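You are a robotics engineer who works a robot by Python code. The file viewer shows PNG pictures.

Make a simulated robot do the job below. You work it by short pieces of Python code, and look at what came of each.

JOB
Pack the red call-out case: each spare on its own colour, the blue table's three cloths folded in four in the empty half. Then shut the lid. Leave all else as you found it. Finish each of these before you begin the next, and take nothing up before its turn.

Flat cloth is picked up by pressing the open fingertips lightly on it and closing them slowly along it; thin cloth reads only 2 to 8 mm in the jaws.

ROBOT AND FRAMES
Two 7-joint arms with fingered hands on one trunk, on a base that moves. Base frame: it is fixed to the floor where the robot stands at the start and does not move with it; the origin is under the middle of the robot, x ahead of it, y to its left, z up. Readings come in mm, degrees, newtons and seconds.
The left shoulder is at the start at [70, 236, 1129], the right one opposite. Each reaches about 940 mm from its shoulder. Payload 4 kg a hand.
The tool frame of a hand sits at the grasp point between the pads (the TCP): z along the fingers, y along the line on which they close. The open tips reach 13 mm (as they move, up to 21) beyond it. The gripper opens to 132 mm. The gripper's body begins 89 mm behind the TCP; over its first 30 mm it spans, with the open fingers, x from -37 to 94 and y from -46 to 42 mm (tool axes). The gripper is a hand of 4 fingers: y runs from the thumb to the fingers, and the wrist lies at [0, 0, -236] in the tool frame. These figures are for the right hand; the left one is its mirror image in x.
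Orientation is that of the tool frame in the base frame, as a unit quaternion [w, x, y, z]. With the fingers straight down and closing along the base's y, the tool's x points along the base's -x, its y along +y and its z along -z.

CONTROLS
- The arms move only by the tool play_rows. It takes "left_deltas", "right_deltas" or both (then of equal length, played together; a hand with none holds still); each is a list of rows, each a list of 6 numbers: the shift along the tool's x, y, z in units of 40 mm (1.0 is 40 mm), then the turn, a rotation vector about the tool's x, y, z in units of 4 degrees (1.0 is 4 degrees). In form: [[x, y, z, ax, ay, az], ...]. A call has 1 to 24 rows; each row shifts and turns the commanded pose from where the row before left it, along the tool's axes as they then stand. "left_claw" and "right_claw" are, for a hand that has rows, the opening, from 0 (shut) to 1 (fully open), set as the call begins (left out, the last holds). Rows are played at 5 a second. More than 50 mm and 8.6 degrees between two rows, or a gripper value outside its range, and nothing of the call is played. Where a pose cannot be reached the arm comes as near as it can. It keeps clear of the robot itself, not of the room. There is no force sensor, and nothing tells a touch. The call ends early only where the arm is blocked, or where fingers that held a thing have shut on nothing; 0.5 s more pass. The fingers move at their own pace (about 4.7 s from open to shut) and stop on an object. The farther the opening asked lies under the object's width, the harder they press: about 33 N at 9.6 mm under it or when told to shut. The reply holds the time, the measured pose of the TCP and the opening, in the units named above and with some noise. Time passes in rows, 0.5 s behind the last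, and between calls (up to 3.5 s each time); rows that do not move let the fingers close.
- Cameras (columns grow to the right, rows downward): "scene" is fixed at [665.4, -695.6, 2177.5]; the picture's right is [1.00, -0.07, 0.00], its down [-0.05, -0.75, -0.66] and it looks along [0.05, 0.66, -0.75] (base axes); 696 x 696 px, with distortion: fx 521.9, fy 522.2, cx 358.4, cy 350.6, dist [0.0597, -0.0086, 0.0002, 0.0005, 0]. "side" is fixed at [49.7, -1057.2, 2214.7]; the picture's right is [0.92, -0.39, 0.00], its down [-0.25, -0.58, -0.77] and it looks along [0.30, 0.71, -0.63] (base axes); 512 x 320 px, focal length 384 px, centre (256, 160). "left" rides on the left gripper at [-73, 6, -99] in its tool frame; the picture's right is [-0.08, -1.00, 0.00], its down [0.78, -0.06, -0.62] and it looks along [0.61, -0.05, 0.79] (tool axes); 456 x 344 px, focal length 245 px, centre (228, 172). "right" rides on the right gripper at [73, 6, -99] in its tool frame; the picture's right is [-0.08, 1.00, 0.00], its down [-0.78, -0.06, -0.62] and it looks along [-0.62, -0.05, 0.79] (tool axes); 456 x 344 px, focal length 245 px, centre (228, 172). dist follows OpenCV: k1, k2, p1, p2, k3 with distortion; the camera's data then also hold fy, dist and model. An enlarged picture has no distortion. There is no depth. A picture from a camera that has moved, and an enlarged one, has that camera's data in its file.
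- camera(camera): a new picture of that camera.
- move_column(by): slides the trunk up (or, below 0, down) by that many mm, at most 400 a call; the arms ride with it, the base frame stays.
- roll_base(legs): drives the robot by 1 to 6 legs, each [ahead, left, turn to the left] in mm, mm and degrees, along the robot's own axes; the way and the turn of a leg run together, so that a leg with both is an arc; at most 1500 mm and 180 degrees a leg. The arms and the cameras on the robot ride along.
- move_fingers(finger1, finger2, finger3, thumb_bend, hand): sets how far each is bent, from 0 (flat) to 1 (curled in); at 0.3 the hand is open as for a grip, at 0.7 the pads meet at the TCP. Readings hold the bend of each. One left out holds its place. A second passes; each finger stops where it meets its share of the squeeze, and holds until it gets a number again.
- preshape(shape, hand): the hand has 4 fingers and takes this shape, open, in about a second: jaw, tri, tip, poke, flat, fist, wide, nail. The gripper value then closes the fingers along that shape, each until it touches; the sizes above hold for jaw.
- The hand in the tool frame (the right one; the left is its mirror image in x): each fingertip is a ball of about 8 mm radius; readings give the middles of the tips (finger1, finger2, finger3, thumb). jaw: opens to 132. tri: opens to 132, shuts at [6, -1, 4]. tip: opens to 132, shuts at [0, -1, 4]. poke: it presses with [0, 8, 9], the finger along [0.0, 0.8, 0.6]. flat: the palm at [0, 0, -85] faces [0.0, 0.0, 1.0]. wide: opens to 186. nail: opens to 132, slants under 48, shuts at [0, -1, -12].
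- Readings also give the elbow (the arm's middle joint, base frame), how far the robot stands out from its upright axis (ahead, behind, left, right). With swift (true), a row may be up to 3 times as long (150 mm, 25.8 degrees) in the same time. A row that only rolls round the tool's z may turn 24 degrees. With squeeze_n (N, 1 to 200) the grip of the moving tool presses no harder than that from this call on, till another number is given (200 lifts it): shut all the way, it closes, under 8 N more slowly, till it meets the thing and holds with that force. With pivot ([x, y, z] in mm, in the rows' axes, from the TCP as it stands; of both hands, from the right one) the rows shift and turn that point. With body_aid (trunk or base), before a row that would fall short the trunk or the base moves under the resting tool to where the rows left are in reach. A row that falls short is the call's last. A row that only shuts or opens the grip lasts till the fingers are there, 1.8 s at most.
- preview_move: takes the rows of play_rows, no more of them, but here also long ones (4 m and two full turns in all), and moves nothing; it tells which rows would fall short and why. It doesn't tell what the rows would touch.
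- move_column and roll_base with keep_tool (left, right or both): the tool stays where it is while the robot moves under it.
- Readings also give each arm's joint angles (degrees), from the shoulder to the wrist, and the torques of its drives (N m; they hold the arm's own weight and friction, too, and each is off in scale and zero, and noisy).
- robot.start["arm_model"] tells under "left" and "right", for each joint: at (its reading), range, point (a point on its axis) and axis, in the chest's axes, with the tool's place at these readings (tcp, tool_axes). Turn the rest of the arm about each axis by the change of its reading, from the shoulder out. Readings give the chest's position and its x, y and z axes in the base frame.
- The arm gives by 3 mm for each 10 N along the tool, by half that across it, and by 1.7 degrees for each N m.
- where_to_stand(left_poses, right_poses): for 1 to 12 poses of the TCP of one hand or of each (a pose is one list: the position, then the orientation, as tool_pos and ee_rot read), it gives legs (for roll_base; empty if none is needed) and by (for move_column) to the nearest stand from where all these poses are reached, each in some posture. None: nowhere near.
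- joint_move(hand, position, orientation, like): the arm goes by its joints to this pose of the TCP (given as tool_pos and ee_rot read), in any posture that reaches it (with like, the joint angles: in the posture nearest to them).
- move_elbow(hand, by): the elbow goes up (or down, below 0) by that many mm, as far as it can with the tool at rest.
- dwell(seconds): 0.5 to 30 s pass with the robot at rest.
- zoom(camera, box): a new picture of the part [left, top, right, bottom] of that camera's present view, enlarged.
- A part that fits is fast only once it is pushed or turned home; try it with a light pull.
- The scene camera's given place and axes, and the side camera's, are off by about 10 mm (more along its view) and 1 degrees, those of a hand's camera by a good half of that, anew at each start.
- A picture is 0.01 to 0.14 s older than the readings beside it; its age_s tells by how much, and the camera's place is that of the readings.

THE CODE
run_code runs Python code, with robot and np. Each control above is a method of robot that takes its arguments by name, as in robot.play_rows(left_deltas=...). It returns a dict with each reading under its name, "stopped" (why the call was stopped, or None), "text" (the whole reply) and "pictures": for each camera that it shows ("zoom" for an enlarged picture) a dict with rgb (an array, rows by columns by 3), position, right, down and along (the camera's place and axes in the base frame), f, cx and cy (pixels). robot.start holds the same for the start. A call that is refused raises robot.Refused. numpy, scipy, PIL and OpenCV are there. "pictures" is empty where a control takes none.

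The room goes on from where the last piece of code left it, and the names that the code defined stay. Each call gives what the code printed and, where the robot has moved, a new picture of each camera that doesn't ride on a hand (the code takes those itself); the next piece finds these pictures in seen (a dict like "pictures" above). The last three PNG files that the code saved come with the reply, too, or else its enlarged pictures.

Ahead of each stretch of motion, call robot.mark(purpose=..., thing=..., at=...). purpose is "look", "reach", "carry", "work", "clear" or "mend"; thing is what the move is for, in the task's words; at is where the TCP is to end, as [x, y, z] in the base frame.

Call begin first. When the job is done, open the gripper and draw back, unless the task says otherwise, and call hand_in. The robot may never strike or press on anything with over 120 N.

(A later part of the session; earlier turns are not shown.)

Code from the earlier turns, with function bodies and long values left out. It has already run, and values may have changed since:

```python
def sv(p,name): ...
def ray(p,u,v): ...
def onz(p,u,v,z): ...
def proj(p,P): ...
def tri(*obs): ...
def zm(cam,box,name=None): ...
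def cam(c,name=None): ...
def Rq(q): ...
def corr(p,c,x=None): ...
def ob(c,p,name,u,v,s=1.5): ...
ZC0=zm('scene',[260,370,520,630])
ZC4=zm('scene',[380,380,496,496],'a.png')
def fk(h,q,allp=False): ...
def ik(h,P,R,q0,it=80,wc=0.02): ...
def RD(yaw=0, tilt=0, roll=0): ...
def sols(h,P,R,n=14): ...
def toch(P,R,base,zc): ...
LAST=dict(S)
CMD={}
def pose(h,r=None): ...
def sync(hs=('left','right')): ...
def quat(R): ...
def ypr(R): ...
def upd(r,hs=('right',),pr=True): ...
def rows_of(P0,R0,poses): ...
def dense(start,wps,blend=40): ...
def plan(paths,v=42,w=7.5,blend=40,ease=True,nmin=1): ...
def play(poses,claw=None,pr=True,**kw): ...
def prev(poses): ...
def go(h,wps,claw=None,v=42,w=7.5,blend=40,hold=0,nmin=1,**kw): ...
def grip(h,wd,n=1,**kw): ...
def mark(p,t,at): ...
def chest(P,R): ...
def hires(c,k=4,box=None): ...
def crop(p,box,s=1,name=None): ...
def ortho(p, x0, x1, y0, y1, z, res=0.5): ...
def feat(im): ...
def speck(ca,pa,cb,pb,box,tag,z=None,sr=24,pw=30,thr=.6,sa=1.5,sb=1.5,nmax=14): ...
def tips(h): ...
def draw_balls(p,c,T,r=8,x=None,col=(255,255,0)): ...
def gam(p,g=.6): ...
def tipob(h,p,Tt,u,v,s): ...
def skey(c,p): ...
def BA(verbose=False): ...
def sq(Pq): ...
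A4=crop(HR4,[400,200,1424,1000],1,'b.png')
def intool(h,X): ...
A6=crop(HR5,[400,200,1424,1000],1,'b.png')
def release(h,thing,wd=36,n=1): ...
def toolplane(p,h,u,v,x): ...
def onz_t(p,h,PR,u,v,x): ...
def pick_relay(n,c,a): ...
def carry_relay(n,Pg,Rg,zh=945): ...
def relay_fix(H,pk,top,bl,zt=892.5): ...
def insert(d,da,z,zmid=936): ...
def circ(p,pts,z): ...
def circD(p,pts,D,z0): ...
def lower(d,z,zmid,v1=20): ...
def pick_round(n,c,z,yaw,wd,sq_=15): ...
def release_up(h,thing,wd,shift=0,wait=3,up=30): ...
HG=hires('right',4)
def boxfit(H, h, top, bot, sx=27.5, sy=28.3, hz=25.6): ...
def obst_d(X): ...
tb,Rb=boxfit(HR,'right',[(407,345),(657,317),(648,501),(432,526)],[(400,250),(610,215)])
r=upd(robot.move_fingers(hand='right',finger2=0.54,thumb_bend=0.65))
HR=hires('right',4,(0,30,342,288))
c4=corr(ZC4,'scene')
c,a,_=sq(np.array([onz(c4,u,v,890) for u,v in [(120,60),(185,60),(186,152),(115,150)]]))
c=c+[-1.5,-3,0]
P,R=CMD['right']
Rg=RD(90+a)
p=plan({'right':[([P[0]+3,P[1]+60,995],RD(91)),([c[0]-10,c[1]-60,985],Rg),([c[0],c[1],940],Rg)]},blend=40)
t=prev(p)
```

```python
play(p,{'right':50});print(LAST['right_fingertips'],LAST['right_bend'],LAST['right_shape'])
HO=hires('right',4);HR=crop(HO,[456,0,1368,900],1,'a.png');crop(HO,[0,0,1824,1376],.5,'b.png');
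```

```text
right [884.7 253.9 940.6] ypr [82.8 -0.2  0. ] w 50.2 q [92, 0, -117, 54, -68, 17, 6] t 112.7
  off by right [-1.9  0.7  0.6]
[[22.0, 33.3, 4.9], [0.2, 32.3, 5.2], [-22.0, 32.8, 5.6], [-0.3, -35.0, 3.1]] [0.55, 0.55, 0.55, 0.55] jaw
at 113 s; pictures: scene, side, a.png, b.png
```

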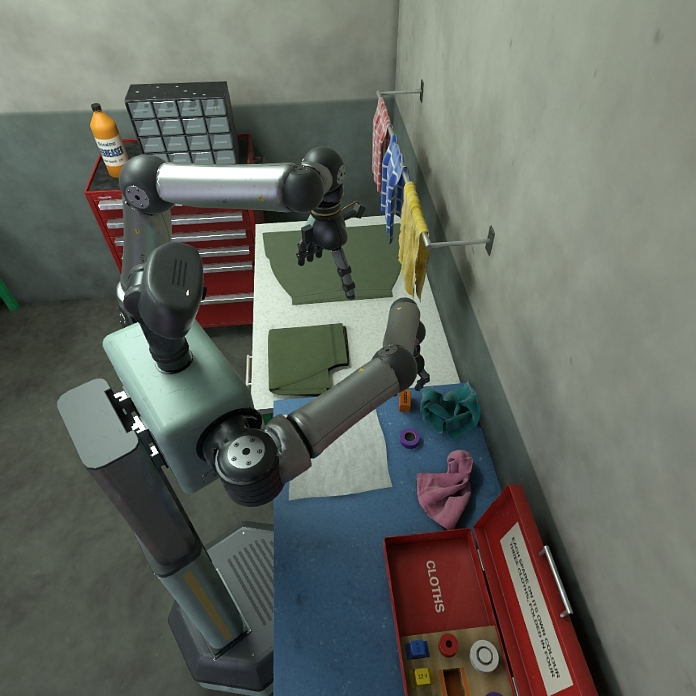

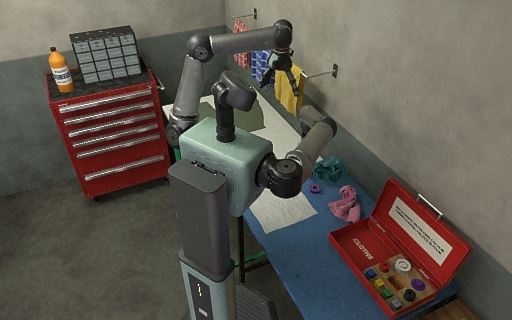

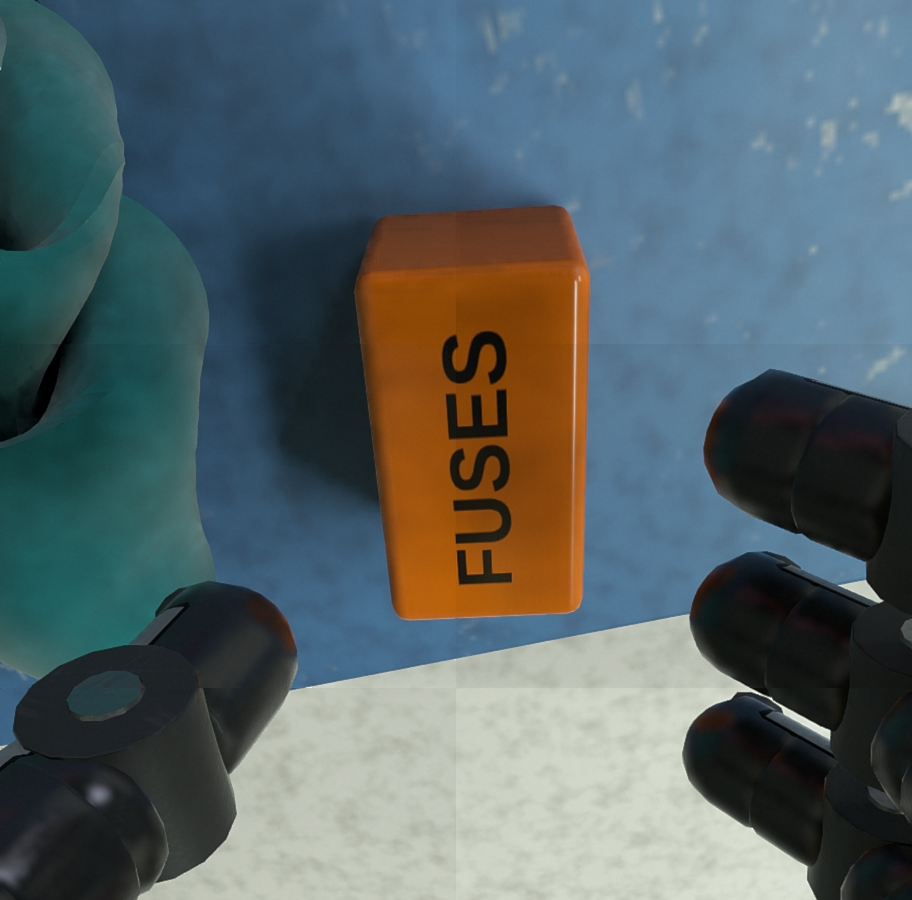

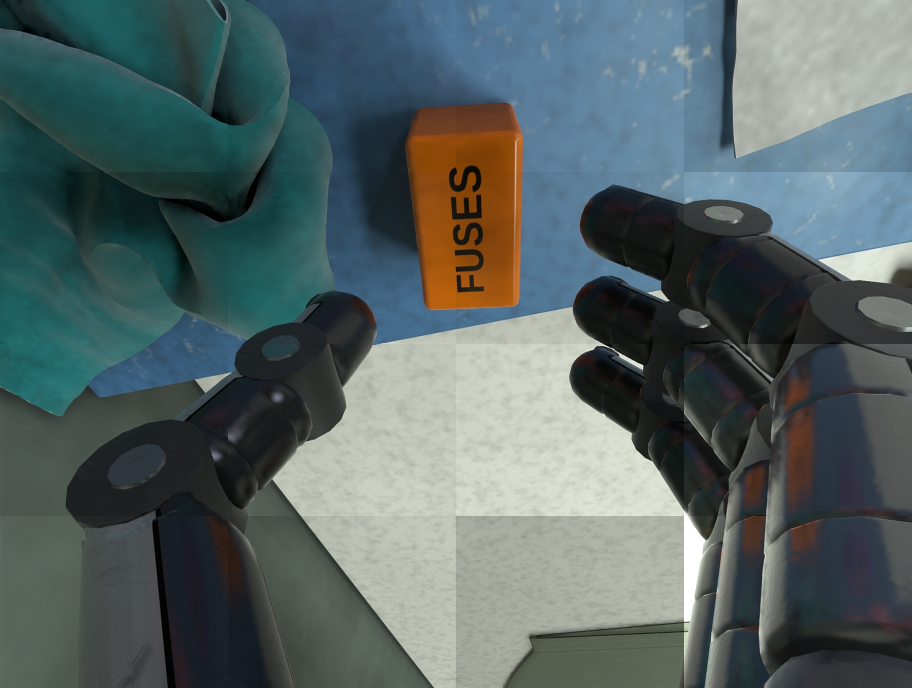

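```python
hq=corr(HR,'right')
for z in (886,890,894): print(z,sq(np.array([onz(hq,u,v,z) for u,v in [(355,281),(590,267),(582,612),(397,621)]])))
print(onz(hq,377,215,853.5),onz(hq,570,205,853.5),[onz(hq,355,281,z) for z in (886,890,894)],'teal',onz(hq,200,440,880))
```

```text
886 (array([884.9, 255.1, 886. ]), np.float64(-8.216909898240718), array([35. , 61.3, 34.7, 61.6]))
890 (array([884.5, 253.2, 890. ]), np.float64(-8.216909898240681), array([34. , 59.7, 33.8, 60. ]))
894 (array([884.2, 251.3, 894. ]), np.float64(-8.21690989824069), array([33.1, 58.1, 32.9, 58.3]))
[896.5 220.5 853.5] [863.4 225.8 853.5] [array([897.7, 222.1, 886. ]), array([897.1, 221.1, 890. ]), array([896.4, 220.1, 894. ])] teal [932.  243.7 880. ]
at 113 s; pictures: none, as the robot has not moved
```

```python
Rg=RD(81.8);Pg=np.array([884.5,253.2,888.5])-(pose('right')[0]-CMD['right'][0])*0.6
mark('reach','orange spare',Pg);go('right',[(Pg,Rg)],v=18,claw=45);grip('right',26,n=3,squeeze_n=15);print(LAST['right_fingertips'])
assert LAST['right_width']>27
T=np.array([882.5,-489.3]);Rt=RD(92.1)
mark('carry','orange spare',[*T,909])
p=plan({'right':[([Pg[0]-8,Pg[1],990],Rg),([850,-100,995],RD(87)),([T[0],T[1]+5,990],Rt),([T[0],T[1],960],Rt)]},blend=45);t=prev(p);print(t,len(p['right']))
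assert t.startswith('every')
play(p);print(LAST['right_fingertips'])
HR=hires('right',4,(114,0,342,258));sv(HR,'a.png')
```

```text
right [885.  252.  887.4] ypr [81.8 -0.2 -0.2] w 45.1 q [86, -2, -119, 48, -65, 16, 5] t 114.7
right [884.9 252.2 887.3] ypr [81.8 -0.2 -0.2] w 31.5 q [86, -2, -119, 48, -65, 16, 5] t 116.2
[[22.8, 22.9, 4.9], [0.3, 23.1, 5.6], [-23.0, 23.9, 4.9], [-0.2, -23.7, 3.4]]
every row is in reach
right fingertips at the last pose, as now bent (base frame): [[861.0, -514.0, 955.0], [860.0, -491.0, 955.0], [859.0, -468.0, 955.0], [907.0, -489.0, 957.0]] 22
right [ 882.9 -489.3  959.1] ypr [91.8 -0.   0.2] w 31.0 q [62, 111, -88, 100, -64, 5, -69] t 122.0
[[23.5, 22.3, 5.7], [0.6, 22.4, 4.9], [-23.0, 23.9, 4.9], [-0.2, -23.7, 3.4]]
at 122 s; pictures: scene, side, a.png
```

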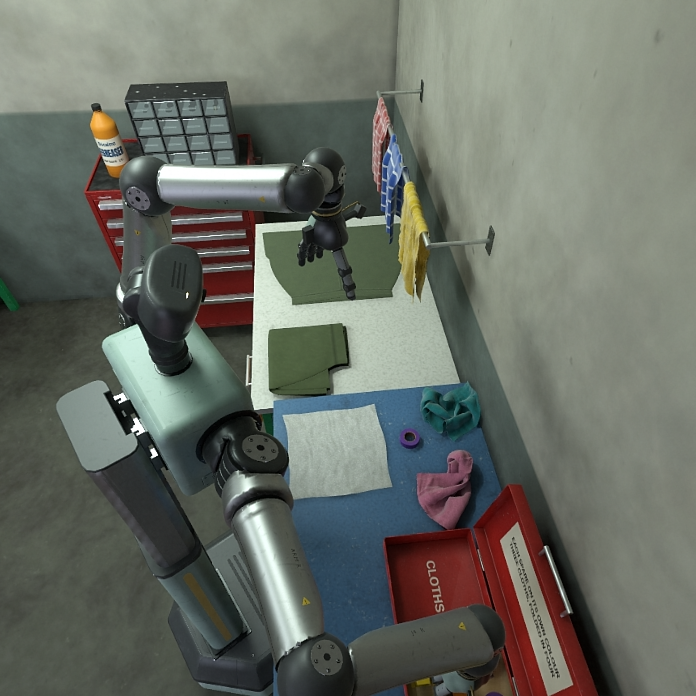

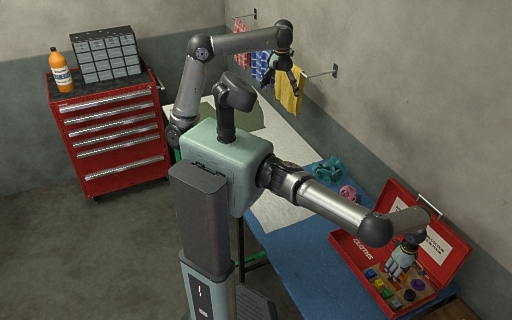

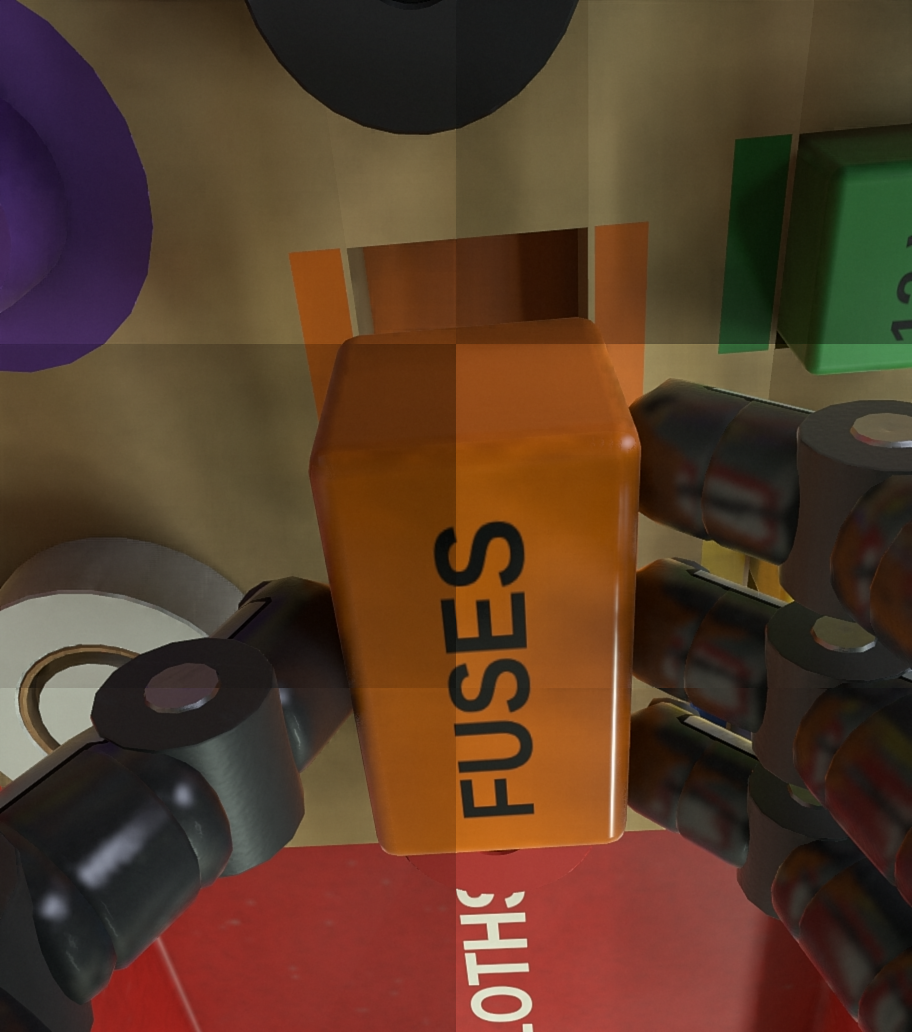

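```python
tb,Rb=boxfit(HR,'right',[(308,462),(641,437),(626,842),(381,857)],[(343,338),(594,316)],sx=59.8,sy=34,hz=35)
P,R=pose('right');top=P+R@tb;bot=P+R@(tb+Rb[:,2]*36);print('top',top,'bottom',bot,ypr(R@Rb))
q=corr(HR,'right')
for z in (891,893,895):
    a,b=[onz(q,u,v,z) for u,v in [(347,249),(588,228)]];d=(a-b)/np.linalg.norm(a-b)
    print(z,(a+b)/2+31.6*np.array([-d[1],d[0],0]),np.linalg.norm(a-b),np.degrees(np.arctan2(d[1],d[0])),np.linalg.norm(onz(q,735,141,z)-onz(q,718,354,z)),np.linalg.norm(onz(q,735,141,z)-onz(q,289,253,z)))
print([onz(corr(A4,'right'),u,v,892.5) for u,v in [(84,385),(135,507)]], onz(corr(A6,'right'),54,526,892.5))
```

```text
in tool [-0.4  0.8 -5.3  1.   0.6  0. ] rms 1.7
top [ 882.1 -488.9  964.4] bottom [ 882.9 -489.3  928.4] [91.7 -0.6  1.2]
891 [ 883.  -488.9  891. ] 38.29529105223363 2.057367796681832 32.046742238522256 70.24486811624739
893 [ 883.  -489.4  893. ] 37.833607120737845 2.057367796681819 31.660390142956967 69.39800350213385
895 [ 882.9 -489.9  895. ] 37.37192318924195 2.0573677966818122 31.274038047391564 68.55113888802028
[array([ 867.9, -524.3,  892.5]), array([ 904.7, -522.5,  892.5])] [ 868.1 -524.3  892.5]
at 122 s; pictures: none, as the robot has not moved
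```

```python
HR=lower([0.2,-1.1],910,935,v1=12);print(LAST['right_joint torques'])
```

```text
right [ 882.8 -491.   910.7] ypr [92.3 -0.  -0. ] w 30.8 q [60, 107, -94, 97, -56, 4, -69] t 123.6
[[23.5, 22.3, 5.7], [0.6, 22.4, 4.9], [-23.0, 23.9, 4.9], [-0.2, -23.7, 3.4]]
[1.25, 10.96, 8.24, -0.63, 0.19, -0.02, 0.1]
at 124 s; pictures: scene, side, a.png
```

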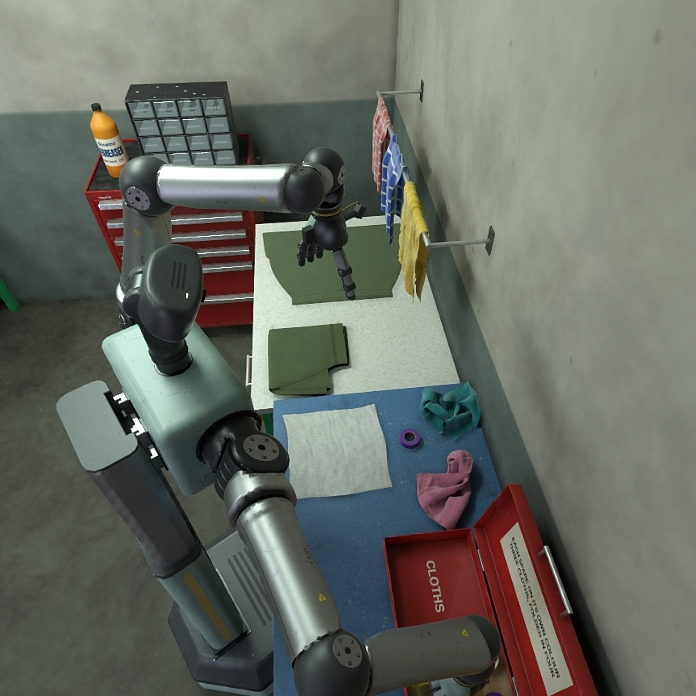

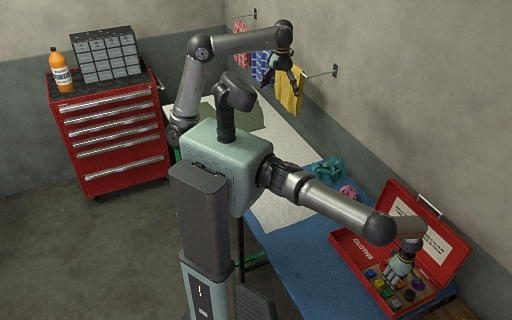

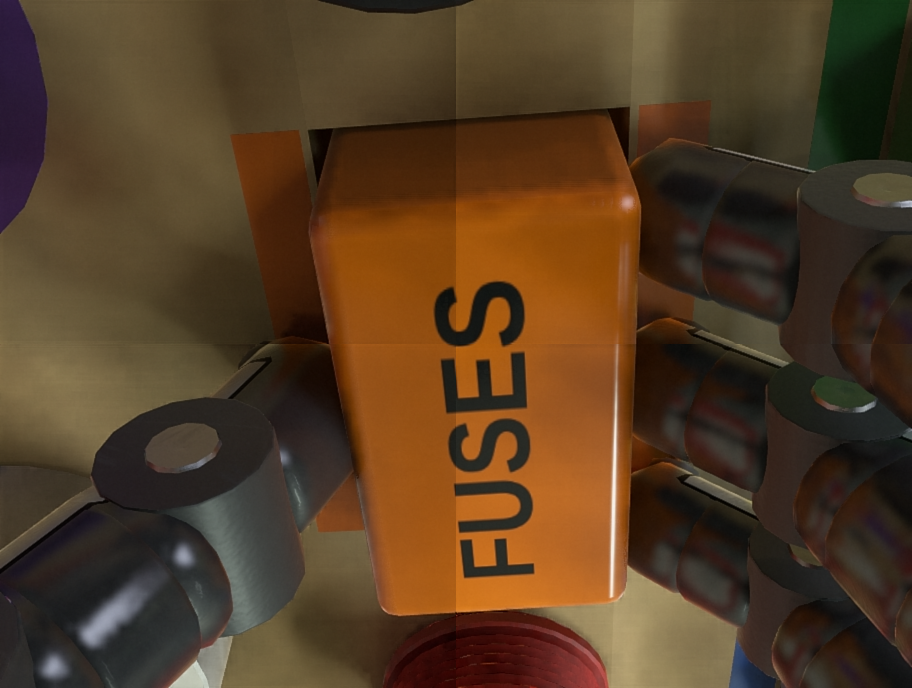

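```python
release_up('right','orange spare',41,0,wait=3,up=30)
P,R=CMD['right']
c=onz(c4,179,345,872.5)+[-3,-3.5,0];print(c)
mark('reach','purple spare',[c[0],c[1],870])
p=plan({'right':[([P[0]-15,P[1]+30,990],RD(85)),([c[0]-25,c[1]-70,985],RD(8)),([c[0],c[1],925],RD(5))]},blend=40);t=prev(p);print(t,len(p['right']))
assert t.startswith('every')
play(p,{'right':76})
HP=hires('right',4);HR=crop(HP,[456,100,1368,800],1,'a.png');crop(HP,[0,0,1824,1376],.5,'b.png');zm('side',[360,240,440,320],'c.png');
```

```text
right [ 883.2 -491.4  941.2] ypr [92.3 -0.   0.2] w 40.9 q [63, 109, -92, 99, -62, 4, -70] t 126.1
[881.2 120.5 872.5]
every row is in reach
right fingertips at the last pose, as now bent (base frame): [[856.0, 146.0, 920.0], [879.0, 148.0, 920.0], [902.0, 150.0, 920.0], [884.0, 90.0, 922.0]] 17
right [881.6 119.8 925.1] ypr [ 5.2  0.1 -0.1] w 75.0 q [93, 25, -115, 87, -66, 3, 90] t 130.1
at 130 s; pictures: scene, side, a.png, b.png, c.png
```

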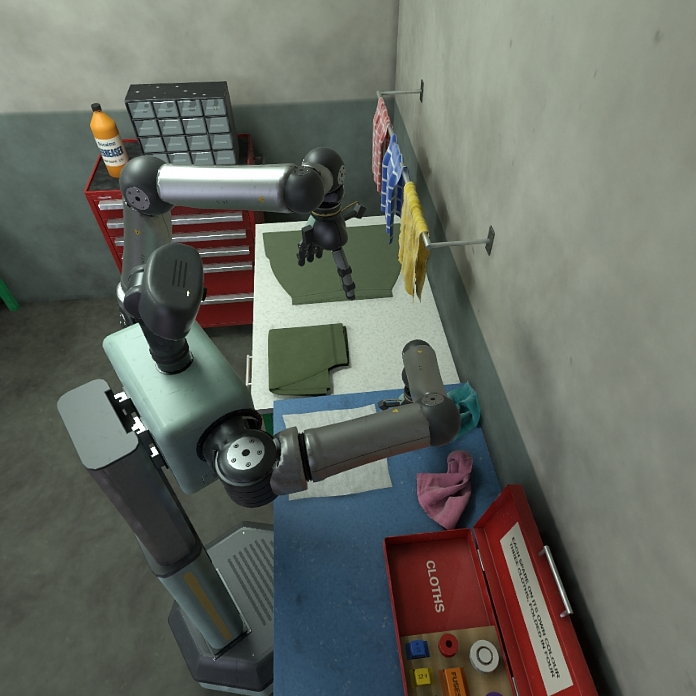

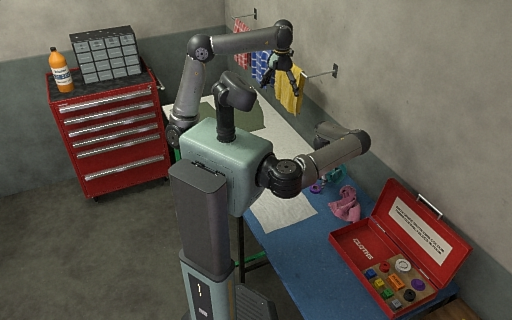

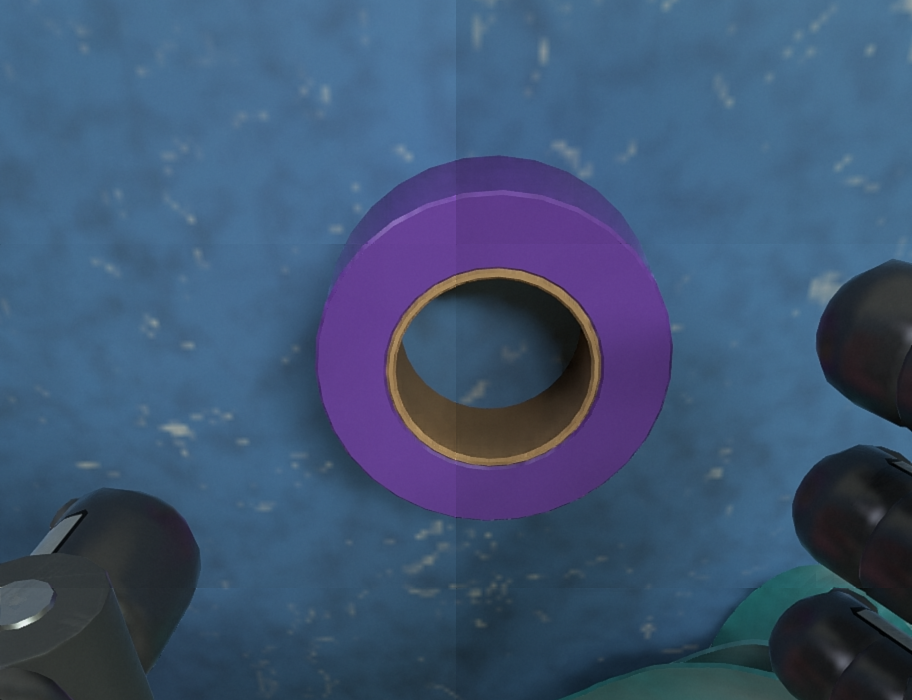

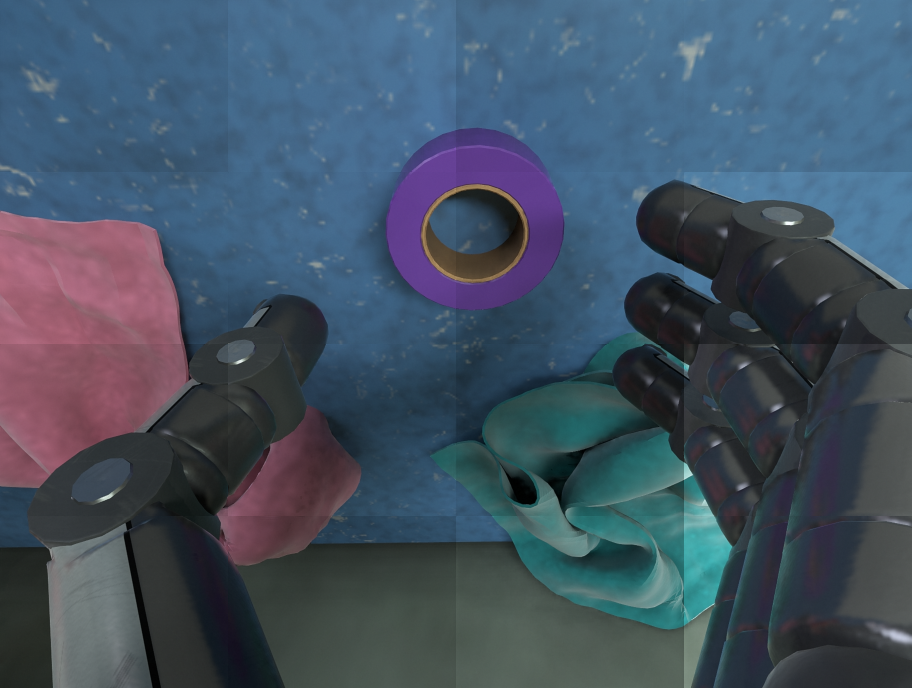

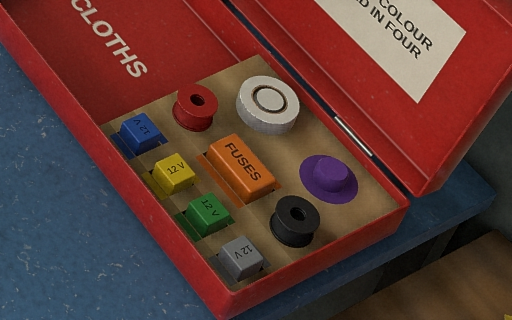

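```python
q=corr(HR,'right')
(c,_,_),z_=circD(q,[(317,358),(492,520),(673,345),(497,191),(367,475),(622,468)],59.9,872);print(c,z_)
def armpts(h,q):
    A=np.array(LAST['chest axes']).T;return fk(h,q,True)[2]@A.T+LAST['chest position']
def simpath(h,poses,q0=None):
    q=np.array(q0 if q0 is not None else LAST[h+'_joint angles'],float);out=[]
    for P,R in poses:
        q,e,m=ik(h,*chest(P,R),q,it=14);out.append((q,e,m))
    return out
for z in (970,910):
    q,e,m=ik('right',*chest([961,-532,z],RD(5)),[62,111,-88,100,-64,5,20]);print(np.round(q),m,armpts('right',q)[3:6])
print(armpts('right',[60,107,-94,97,-56,4,-69])[3:6])
```

```text
[884.  121.3] 870.2
[ 24. 102. -56.  77. -61.  18.  11.] 22.596857344305555 [[ 698.7 -507.3 1399.3]
 [ 954.7 -509.1 1281.1]
 [ 961.  -532.  1206.3]]
[ 38.  95. -72.  72. -59.  14.   9.] 25.432755947505427 [[ 708.6 -505.1 1356.5]
 [ 956.6 -513.5 1222.4]
 [ 961.  -532.  1146.3]]
[[ 645.6 -536.3 1383. ]
 [ 877.3 -484.  1231. ]
 [ 880.2 -489.5 1152.8]]
at 130 s; pictures: none, as the robot has not moved
```

```python
Pg,Rg=pick_round('purple',c,z_-1.2,5,42)
assert LAST['right_width']>44
T=np.array([960,-531.5]);Rt=RD(4)
mark('carry','purple spare',[*T,911])
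p=plan({'right':[([Pg[0]-10,Pg[1],985],Rg),([880,-150,990],Rg),([T[0]-8,T[1]+8,980],Rt),([T[0],T[1],965],Rt)]},blend=60);t=prev(p);print(t)
assert t.startswith('every')
play(p);print(LAST['right_fingertips'],armpts('right',LAST['right_joint angles'])[3:6])
HR=hires('right',4,(114,30,342,288));sv(HR,'a.png')
```

```text
right [883.9 122.  870.1] ypr [ 5.2  0.  -0.2] w 74.8 q [88, 22, -118, 81, -61, 2, 87] t 131.5
right [883.8 121.7 870.1] ypr [ 5.2  0.  -0.2] w 47.7 q [88, 22, -118, 81, -61, 2, 87] t 132.8
[[22.6, 30.0, 5.8], [-0.5, 35.8, 4.7], [-23.2, 26.1, 4.4], [0.0, -32.6, 3.0]]
every row is in reach
right fingertips at the last pose, as now bent (base frame): [[935.0, -504.0, 960.0], [958.0, -496.0, 960.0], [981.0, -504.0, 961.0], [962.0, -565.0, 962.0]]
right [ 960.9 -532.9  964.7] ypr [ 3.9 -0.1  0.1] w 47.3 q [73, 99, -90, 74, -74, 7, 5] t 137.3
[[22.6, 30.0, 5.8], [-0.5, 35.8, 4.7], [-23.0, 26.1, 3.7], [0.0, -32.6, 3.0]] [[ 684.5 -522.7 1354.2]
 [ 956.8 -522.9 1281.1]
 [ 958.2 -532.5 1203.2]]
at 137 s; pictures: scene, side, a.png
```

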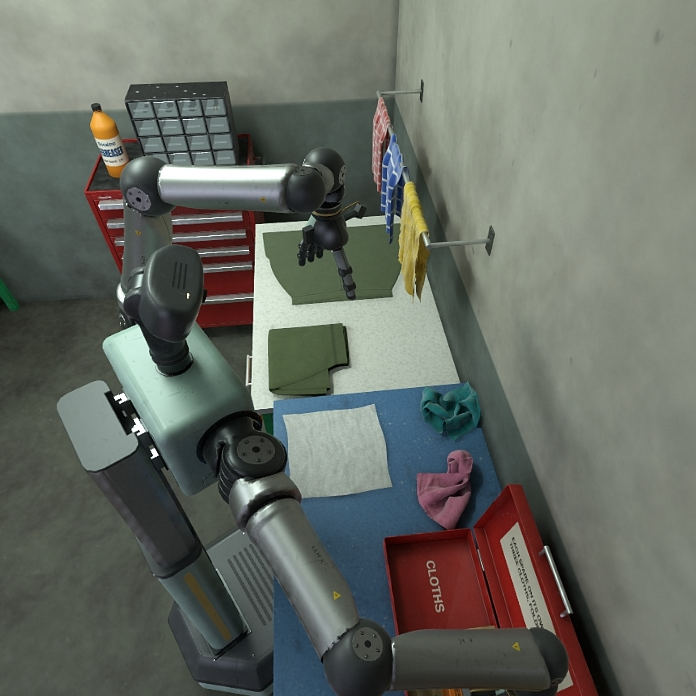

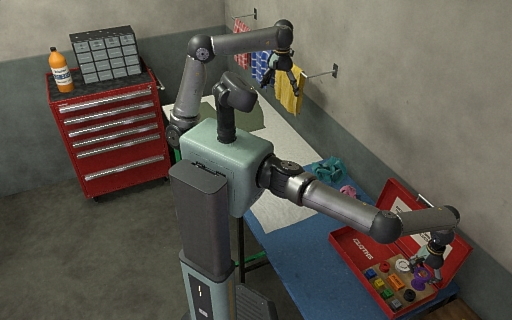

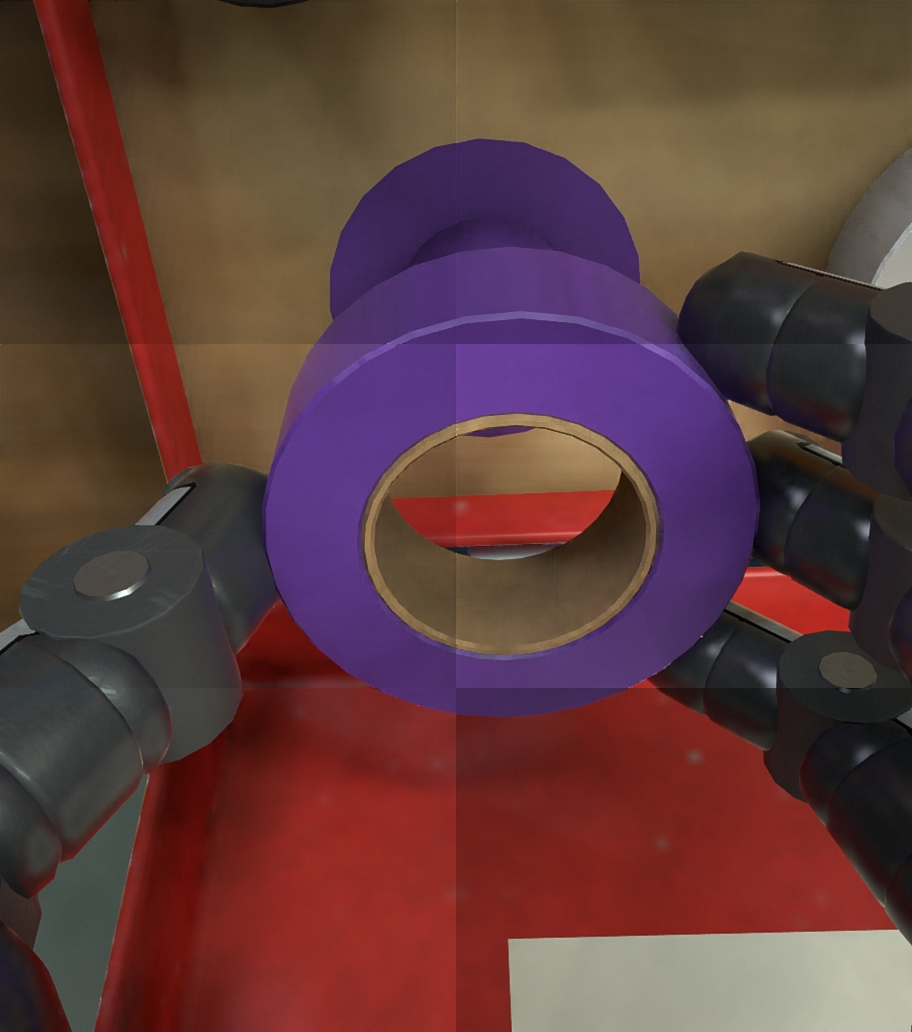

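```python
q=corr(HR,'right')
(cd,_,e1),zd=circD(q,[(330,290),(487,139),(639,275),(372,190),(598,185),(490,436)],55.2,892.5);print(cd,zd,e1)
(ct,_,e2),zt_=circD(q,[(265,520),(505,717),(759,495),(515,313),(340,657),(685,650)],59.9,966);print(ct,zt_,e2,circ(q,[(376,538),(512,427),(648,525),(510,646)],zt_))
print(onz(q,515,313,zt_),onz(q,510,247,zt_-19))
d=cd-ct-[0.2,0];print(d);assert np.linalg.norm(d)<5
HR=lower(d,pose('right')[0][2]-(zt_-19-zd)+0.7,936)
```

```text
[ 960.5 -533.1] 894.9 0.1
[ 961.3 -530.7] 966.2 0.39 (array([ 961.4, -530.6]), np.float64(33.4), 0.04)
[ 931.1 -530.9  966.2] [ 931.2 -530.8  947.2]
[-1.  -2.4]
right [ 960.3 -534.8  912.9] ypr [ 3.8 -0.   0.1] w 47.3 q [68, 96, -97, 72, -63, 10, 7] t 138.6
[[22.6, 30.0, 5.8], [-0.5, 35.8, 4.7], [-23.0, 26.1, 3.7], [0.0, -32.6, 3.0]]
at 139 s; pictures: scene, side, a.png
```

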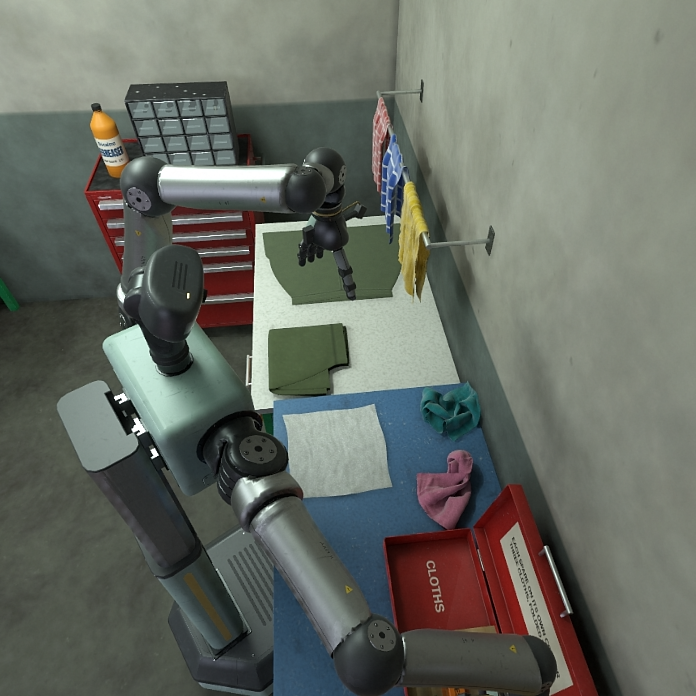

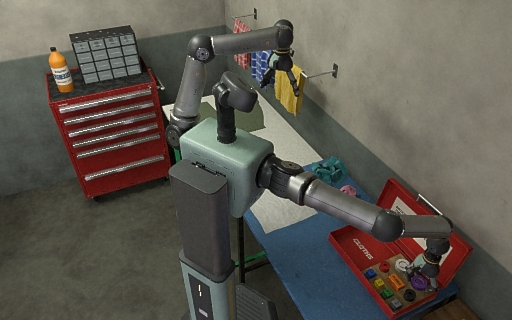

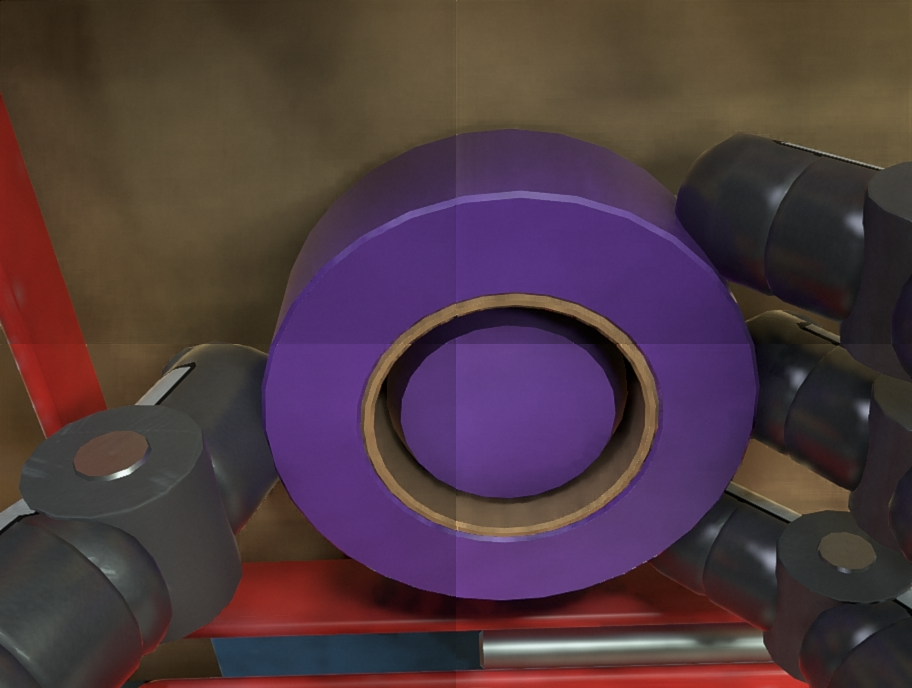

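```python
release_up('right','purple spare',65,1.5,wait=4,up=60)
c0=corr(ZC0,'scene')
WC=np.array([onz(c0,u,v,855.5) for u,v in [(61,125),(307,96),(355,317),(78,352)]]);print(WC,sq(WC))
print(onz(corr(HG,'right'),343*2,154*2,855.5),onz(corr(HO,'right'),736*2,158*2,855.5))
print('table',[onz(c0,u,v,853.5) for u,v in [(36,87),(538,40),(39,690),(645,335)]])
QL=[93,27,-112,89,-69,3,0];QR=[93,27,-112,89,-69,3,0]
print(ik('left',np.array([300,185,-400.]),RD(94),QL), ik('right',np.array([300,-185,-400.]),RD(86),QR))
for base,zc in [((235,35,0),1349),((215,60,0),1349),((200,80,0),1349)]:
    for h,y in (('left',215),('right',-5)):
        o=[]
        for x,z,rl in [(530,940,0),(530,866,0),(660,975,12),(785,880,28),(820,950,28)]:
            q,e,m=ik(h,*toch([x,y,z],RD(94,0,rl),base,zc),QL,it=60);o.append((int(m) if e<2 else -int(e),np.round(q).astype(int).tolist()))
        print(base,h,o)
print(RD(94,0,28)[:,2])
```

```text
right [ 958.8 -533.5  973. ] ypr [ 3.9 -0.   0.2] w 64.9 q [71, 100, -88, 75, -75, 7, 5] t 141.5
[[512.1 245.1 855.5]
 [795.4 263.5 855.5]
 [816.4 -18.8 855.5]
 [534.  -34.9 855.5]] (array([664.5, 113.7, 855.5]), np.float64(3.925860924350937), array([283.9, 283.1, 282.9, 280.9]))
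[814.8 -25.4 855.5] [786.7 260.1 855.5]
table [array([481.8, 303. , 853.5]), array([1080.1,  325.5,  853.5]), array([ 503.3, -343.8,  853.5]), array([1107.9,  -61.1,  853.5])]
(array([  94.4,   41.5, -117.9,  141. ,  -71.2,  -16.8,    9.9]), np.float64(1.3854786888445568e-13), np.float64(2.977733257812332)) (array([  94. ,   42.5, -117.6,  141. ,  -71.3,  -17. ,    9. ]), np.float64(3.0696057571307464e-13), np.float64(2.982325932440432))
(235, 35, 0) left [(2, [93, 40, -118, 141, -71, -19, 12]), (12, [76, 42, -114, 131, -70, -30, 0]), (13, [99, 40, -116, 130, -71, -19, 1]), (24, [68, 41, -96, 106, -59, -47, -32]), (18, [83, 39, -102, 107, -65, -36, -24])]
(235, 35, 0) right [(13, [96, 10, -117, 130, -66, -12, 23]), (16, [81, 12, -118, 121, -68, -22, 13]), (17, [101, 15, -116, 121, -67, -14, 10]), (20, [71, 21, -100, 98, -63, -46, -25]), (18, [85, 19, -105, 99, -66, -34, -18])]
(215, 60, 0) left [(7, [93, 35, -118, 137, -70, -16, 13]), (14, [78, 36, -115, 127, -70, -27, 3]), (14, [99, 35, -115, 125, -70, -17, 2]), (23, [69, 36, -96, 101, -60, -45, -31]), (18, [83, 34, -102, 101, -65, -35, -23])]
(215, 60, 0) right [(13, [95, 16, -117, 130, -67, -12, 16]), (16, [81, 18, -117, 121, -68, -22, 7]), (16, [100, 20, -115, 120, -67, -14, 3]), (23, [70, 25, -97, 97, -60, -45, -32]), (19, [83, 24, -102, 97, -64, -33, -25])]
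(200, 80, 0) left [(10, [94, 31, -117, 133, -69, -14, 13]), (15, [79, 32, -115, 124, -69, -24, 4]), (14, [100, 31, -115, 122, -69, -15, 2]), (23, [70, 32, -97, 97, -60, -44, -30]), (19, [84, 30, -102, 97, -65, -33, -23])]
(200, 80, 0) right [(14, [95, 21, -117, 130, -67, -12, 11]), (15, [81, 22, -116, 121, -68, -22, 2]), (16, [99, 24, -114, 119, -68, -14, -2]), (25, [69, 28, -96, 96, -58, -43, -38]), (20, [82, 26, -100, 95, -63, -33, -30])]
[ 0.5  0.  -0.9]
at 141 s; pictures: scene, side
```

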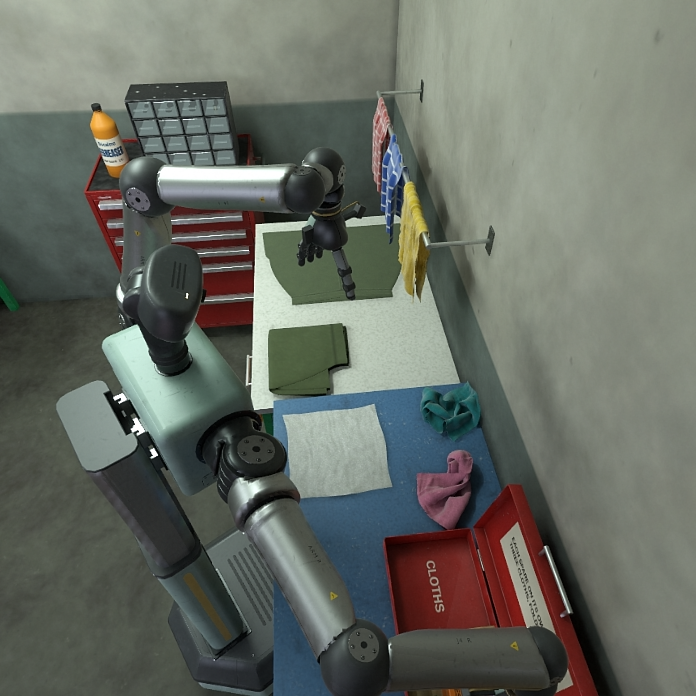

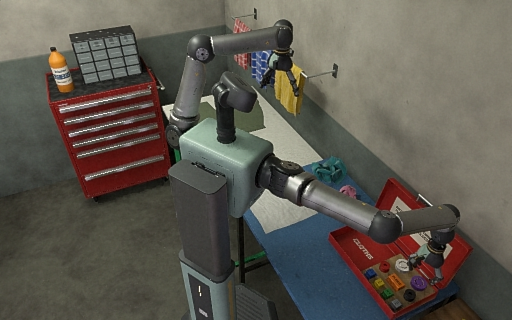

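```python
for base,zc in [((215,40,0),1349),((200,60,0),1349),((200,60,0),1320)]:
    for h,y in (('left',215),('right',-5)):
        o=[]
        for x,z,rl in [(530,940,0),(530,866,0),(660,975,-12),(785,880,-25),(810,930,-25)]:
            q,e,m=ik(h,*toch([x,y,z],RD(94,0,rl),base,zc),QL,it=60);o.append((int(m) if e<2 else -int(e),np.round(q).astype(int).tolist()))
        print(base,h,o)
    o=[]
    for P,R in [([880,-340,1020],RD(2)),([880,-220,890],RD(2,15)),([880,-350,890],RD(2,15)),([888,14,870],RD(2,15)),([1015,118,870],RD(20,40))]:
        q,e,m=ik('right',*toch(P,R,base,zc),QL,it=60);o.append((int(m) if e<2 else -int(e),np.round(q).astype(int).tolist()))
    print(o)
```

```text
(215, 40, 0) left [(6, [93, 39, -117, 138, -71, -17, 9]), (14, [77, 41, -114, 128, -70, -27, -1]), (13, [101, 33, -118, 106, -70, 14, -15]), (-19, [84, -2, -147, 35, -65, 61, -46]), (-90, [91, -4, -147, 37, -60, 70, -41])]
(215, 40, 0) right [(15, [96, 12, -117, 128, -66, -11, 18]), (16, [81, 14, -117, 119, -68, -21, 9]), (17, [100, 13, -116, 98, -67, 19, -11]), (-127, [86, -17, -147, 34, -45, 72, -25]), (-156, [93, -17, -147, 36, -37, 79, -19])]
[(8, [98, 31, -119, 49, -76, 21, 17]), (22, [75, 36, -94, 71, -61, -15, 30]), (25, [74, 46, -91, 65, -59, -8, 14]), (19, [73, 4, -93, 50, -64, -20, 40]), (6, [58, -17, -37, 13, -11, -30, -59])]
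(200, 60, 0) left [(9, [94, 35, -117, 134, -70, -15, 10]), (14, [78, 36, -114, 125, -69, -25, 0]), (14, [101, 29, -118, 102, -70, 16, -15]), (-91, [85, -6, -147, 33, -55, 69, -36]), (-140, [92, -6, -147, 37, -47, 76, -30])]
(200, 60, 0) right [(16, [95, 17, -117, 128, -67, -11, 13]), (16, [81, 18, -116, 119, -68, -21, 4]), (16, [100, 15, -117, 96, -68, 19, -14]), (-156, [86, -15, -147, 33, -39, 76, -23]), (-182, [93, -15, -147, 34, -31, 82, -16])]
[(7, [96, 26, -122, 36, -76, 27, 10]), (23, [75, 36, -93, 66, -61, -13, 25]), (25, [74, 44, -91, 57, -59, -5, 10]), (20, [73, 5, -92, 46, -63, -19, 36]), (-50, [67, -21, -147, 5, -16, 18, 57])]
(200, 60, 0) left [(6, [99, 35, -117, 137, -70, -10, 13]), (14, [84, 36, -116, 129, -70, -21, 4]), (14, [105, 29, -118, 104, -70, 20, -14]), (-65, [88, -5, -147, 36, -61, 68, -41]), (-130, [96, -6, -147, 40, -51, 76, -32])]
(200, 60, 0) right [(13, [100, 17, -116, 131, -66, -6, 16]), (16, [87, 18, -117, 123, -67, -17, 8]), (16, [105, 15, -117, 98, -68, 23, -13]), (-134, [90, -15, -147, 36, -45, 75, -27]), (-169, [96, -15, -147, 38, -35, 81, -19])]
[(6, [100, 26, -125, 38, -78, 30, 10]), (21, [79, 37, -95, 69, -63, -11, 28]), (23, [78, 46, -93, 60, -61, -5, 12]), (18, [77, 6, -95, 51, -65, -16, 41]), (9, [66, -14, -66, 11, -27, -20, -25])]
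at 141 s; pictures: none, as the robot has not moved
```

```python
for base,zc in [((195,60,0),1349),((175,60,0),1349),((195,60,0),1380)]:
    for h,y in (('left',220),('right',0)):
        o=[]
        for x,z,rl in [(790,940,-4),(790,866,-4),(660,975,12),(540,880,25),(510,930,25)]:
            q,e,m=ik(h,*toch([x,y,z],RD(94,0,rl),base,zc),QL,it=60);o.append((int(m) if e<2 else -int(e),np.round(q).astype(int).tolist()))
        print(base,h,o)
    o=[]
    for P,R in [([600,-10,866],RD(4)),([590,110,975],RD(4,0,-12)),([585,230,885],RD(4,0,-25)),([585,230,866],RD(4)),([600,-10,885],RD(4,0,25)),([880,-340,1020],RD(2)),([880,-220,890],RD(2,0,-20)),([880,-350,890],RD(2,0,20))]:
        q,e,m=ik('right',*toch(P,R,base,zc),QL,it=60);o.append((int(m) if e<2 else -int(e),np.round(q).astype(int).tolist()))
    print(o)
print(RD(4,0,25)[:,2])
```

```text
(195, 60, 0) left [(13, [93, 20, -115, 72, -70, 13, -33]), (14, [82, 18, -110, 62, -69, 6, -40]), (14, [99, 36, -114, 122, -70, -16, -2]), (7, [83, 21, -131, 135, -76, -56, 33]), (-16, [97, 0, -141, 144, -77, -50, 62])]
(195, 60, 0) right [(13, [92, 6, -115, 64, -70, 16, -35]), (13, [81, 4, -111, 52, -70, 9, -43]), (16, [100, 20, -114, 116, -67, -13, 0]), (9, [86, 1, -130, 128, -75, -48, 36]), (5, [98, -11, -131, 138, -75, -40, 57])]
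[(16, [81, 21, -112, 107, -68, -15, 81]), (21, [93, 14, -106, 112, -63, -4, 93]), (26, [65, 7, -94, 93, -58, -19, 72]), (4, [77, -18, -108, 71, -73, -7, 86]), (7, [92, -8, -128, 95, -76, 3, 98]), (8, [96, 24, -126, 33, -76, 31, 9]), (21, [81, 19, -126, 27, -54, 48, 22]), (14, [79, 10, -132, 18, -68, 18, 16])]
(175, 60, 0) left [(13, [92, 17, -115, 64, -71, 15, -37]), (14, [81, 14, -110, 54, -70, 9, -44]), (14, [98, 35, -114, 118, -69, -15, -5]), (9, [81, 27, -125, 132, -75, -56, 22]), (0, [97, 8, -137, 144, -75, -49, 50])]
(175, 60, 0) right [(12, [91, 3, -116, 55, -71, 19, -40]), (13, [80, -1, -112, 42, -71, 12, -48]), (16, [99, 20, -114, 112, -67, -12, -4]), (10, [85, 7, -127, 126, -74, -48, 28]), (7, [98, -6, -130, 136, -74, -40, 49])]
[(16, [82, 21, -112, 104, -68, -13, 78]), (21, [92, 14, -106, 109, -63, -2, 90]), (26, [66, 6, -94, 89, -57, -17, 70]), (4, [77, -18, -108, 67, -73, -7, 82]), (7, [92, -8, -128, 91, -77, 3, 94]), (0, [96, 17, -147, 27, -64, 51, 17]), (6, [80, 15, -141, 22, -37, 60, 38]), (-99, [80, 6, -147, 18, -54, 42, 34])]
(195, 60, 0) left [(14, [88, 19, -113, 68, -70, 10, -36]), (15, [77, 16, -108, 56, -68, 4, -44]), (14, [93, 36, -113, 119, -69, -20, -5]), (7, [70, 30, -121, 129, -76, -63, 17]), (3, [91, 3, -141, 141, -78, -54, 57])]
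(195, 60, 0) right [(13, [87, 5, -114, 59, -70, 13, -38]), (14, [76, 2, -109, 45, -70, 6, -48]), (16, [94, 20, -114, 113, -67, -17, -3]), (8, [77, 7, -127, 123, -76, -54, 28]), (7, [91, -9, -133, 134, -77, -45, 53])]
[(16, [76, 21, -111, 103, -68, -19, 77]), (20, [87, 14, -106, 110, -63, -8, 90]), (27, [60, 7, -93, 89, -57, -21, 66]), (5, [70, -18, -106, 66, -73, -13, 81]), (6, [87, -8, -128, 90, -77, -1, 96]), (10, [92, 23, -125, 30, -74, 30, 9]), (14, [78, 16, -133, 23, -44, 53, 29]), (-17, [76, 7, -147, 17, -58, 31, 28])]
[ 0.  -0.4 -0.9]
at 141 s; pictures: none, as the robot has not moved
```

```python
mark('reach','white cloth',[790,0,866])
r=upd(robot.roll_base(legs=[[-102,150,-32.2]]),('right','left'));print(r['robot x, y, heading'],r['chest position']);sync()
ex=np.array([np.cos(np.radians(4)),np.sin(np.radians(4)),0]);ey=np.array([-ex[1],ex[0],0])
cl=np.array([791,261,0.]);cr=np.array([815,-23,0.])
PL=cl-ey*30-ex*21+[0,0,1010];PRr=cr+ey*30-ex*21+[0,0,1010]
p=plan({'left':[(PL,RD(94,0,-4))],'right':[(PRr,RD(94,0,-4))]});print(prev(p),len(p['left']))
```

```text
right [ 463.1 -686.9  970.8] ypr [-29.1  -0.2   0.1] w 64.9 q [71, 99, -88, 75, -75, 7, 5] t 143.6
left [ 608.1   48.8 1467.5] ypr [-0.6 -0.1 -0.2] w 131.8 q [170, -7, -132, 78, -78, 87, -120] t 143.6
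[193.9, 59.3, -0.8] [199.1, 52.9, 1347.8]
every row is in reach
left fingertips at the last pose, as now bent (base frame): [[694.0, 250.0, 1011.0], [696.0, 227.0, 1011.0], [697.0, 204.0, 1011.0], [845.0, 237.0, 1002.0]]
right fingertips at the last pose, as now bent (base frame): [[752.0, -19.0, 1008.0], [749.0, 4.0, 1007.0], [748.0, 27.0, 1007.0], [832.0, 10.0, 1004.0]] 20
at 144 s; pictures: scene, side
```

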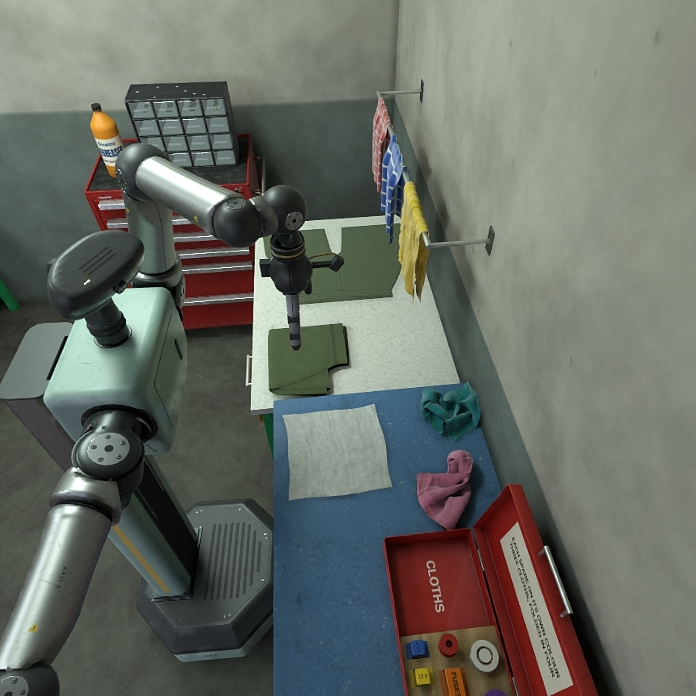

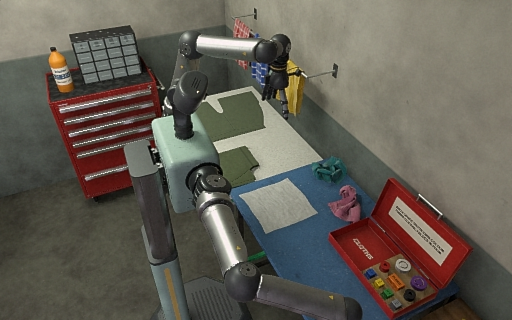

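```python
zm('side',[360,240,440,320],'c.png')
HC1=hires('scene',6,(270,370,502,602));HS1=hires('side',5,(230,140,430,268))
mark('reach','white cloth',[791,7,866])
play(p,{'left':42,'right':42})
HL1=hires('left',4);HR1=hires('right',4)
crop(HL1,[0,0,1824,1376],.55,'a.png');crop(HR1,[0,0,1824,1376],.55,'b.png');print(LAST['left_fingertips'])
```

```text
left [ 770.   232.3 1010.8] ypr [93.7 -0.4 -4. ] w 41.8 q [108, 25, -125, 88, -65, 21, -24] t 148.8
right [ 790.5    6.4 1009.3] ypr [94.  -0.4 -3.9] w 42.7 q [102, 5, -118, 69, -71, 23, -30] t 148.8
  off by left [-2.1  2.7  0.8]
[[-23.4, 28.6, 5.0], [-0.5, 29.1, 4.3], [23.0, 28.9, 4.8], [-0.3, -31.3, 3.8]]
at 149 s; pictures: scene, side, c.png, a.png, b.png
```

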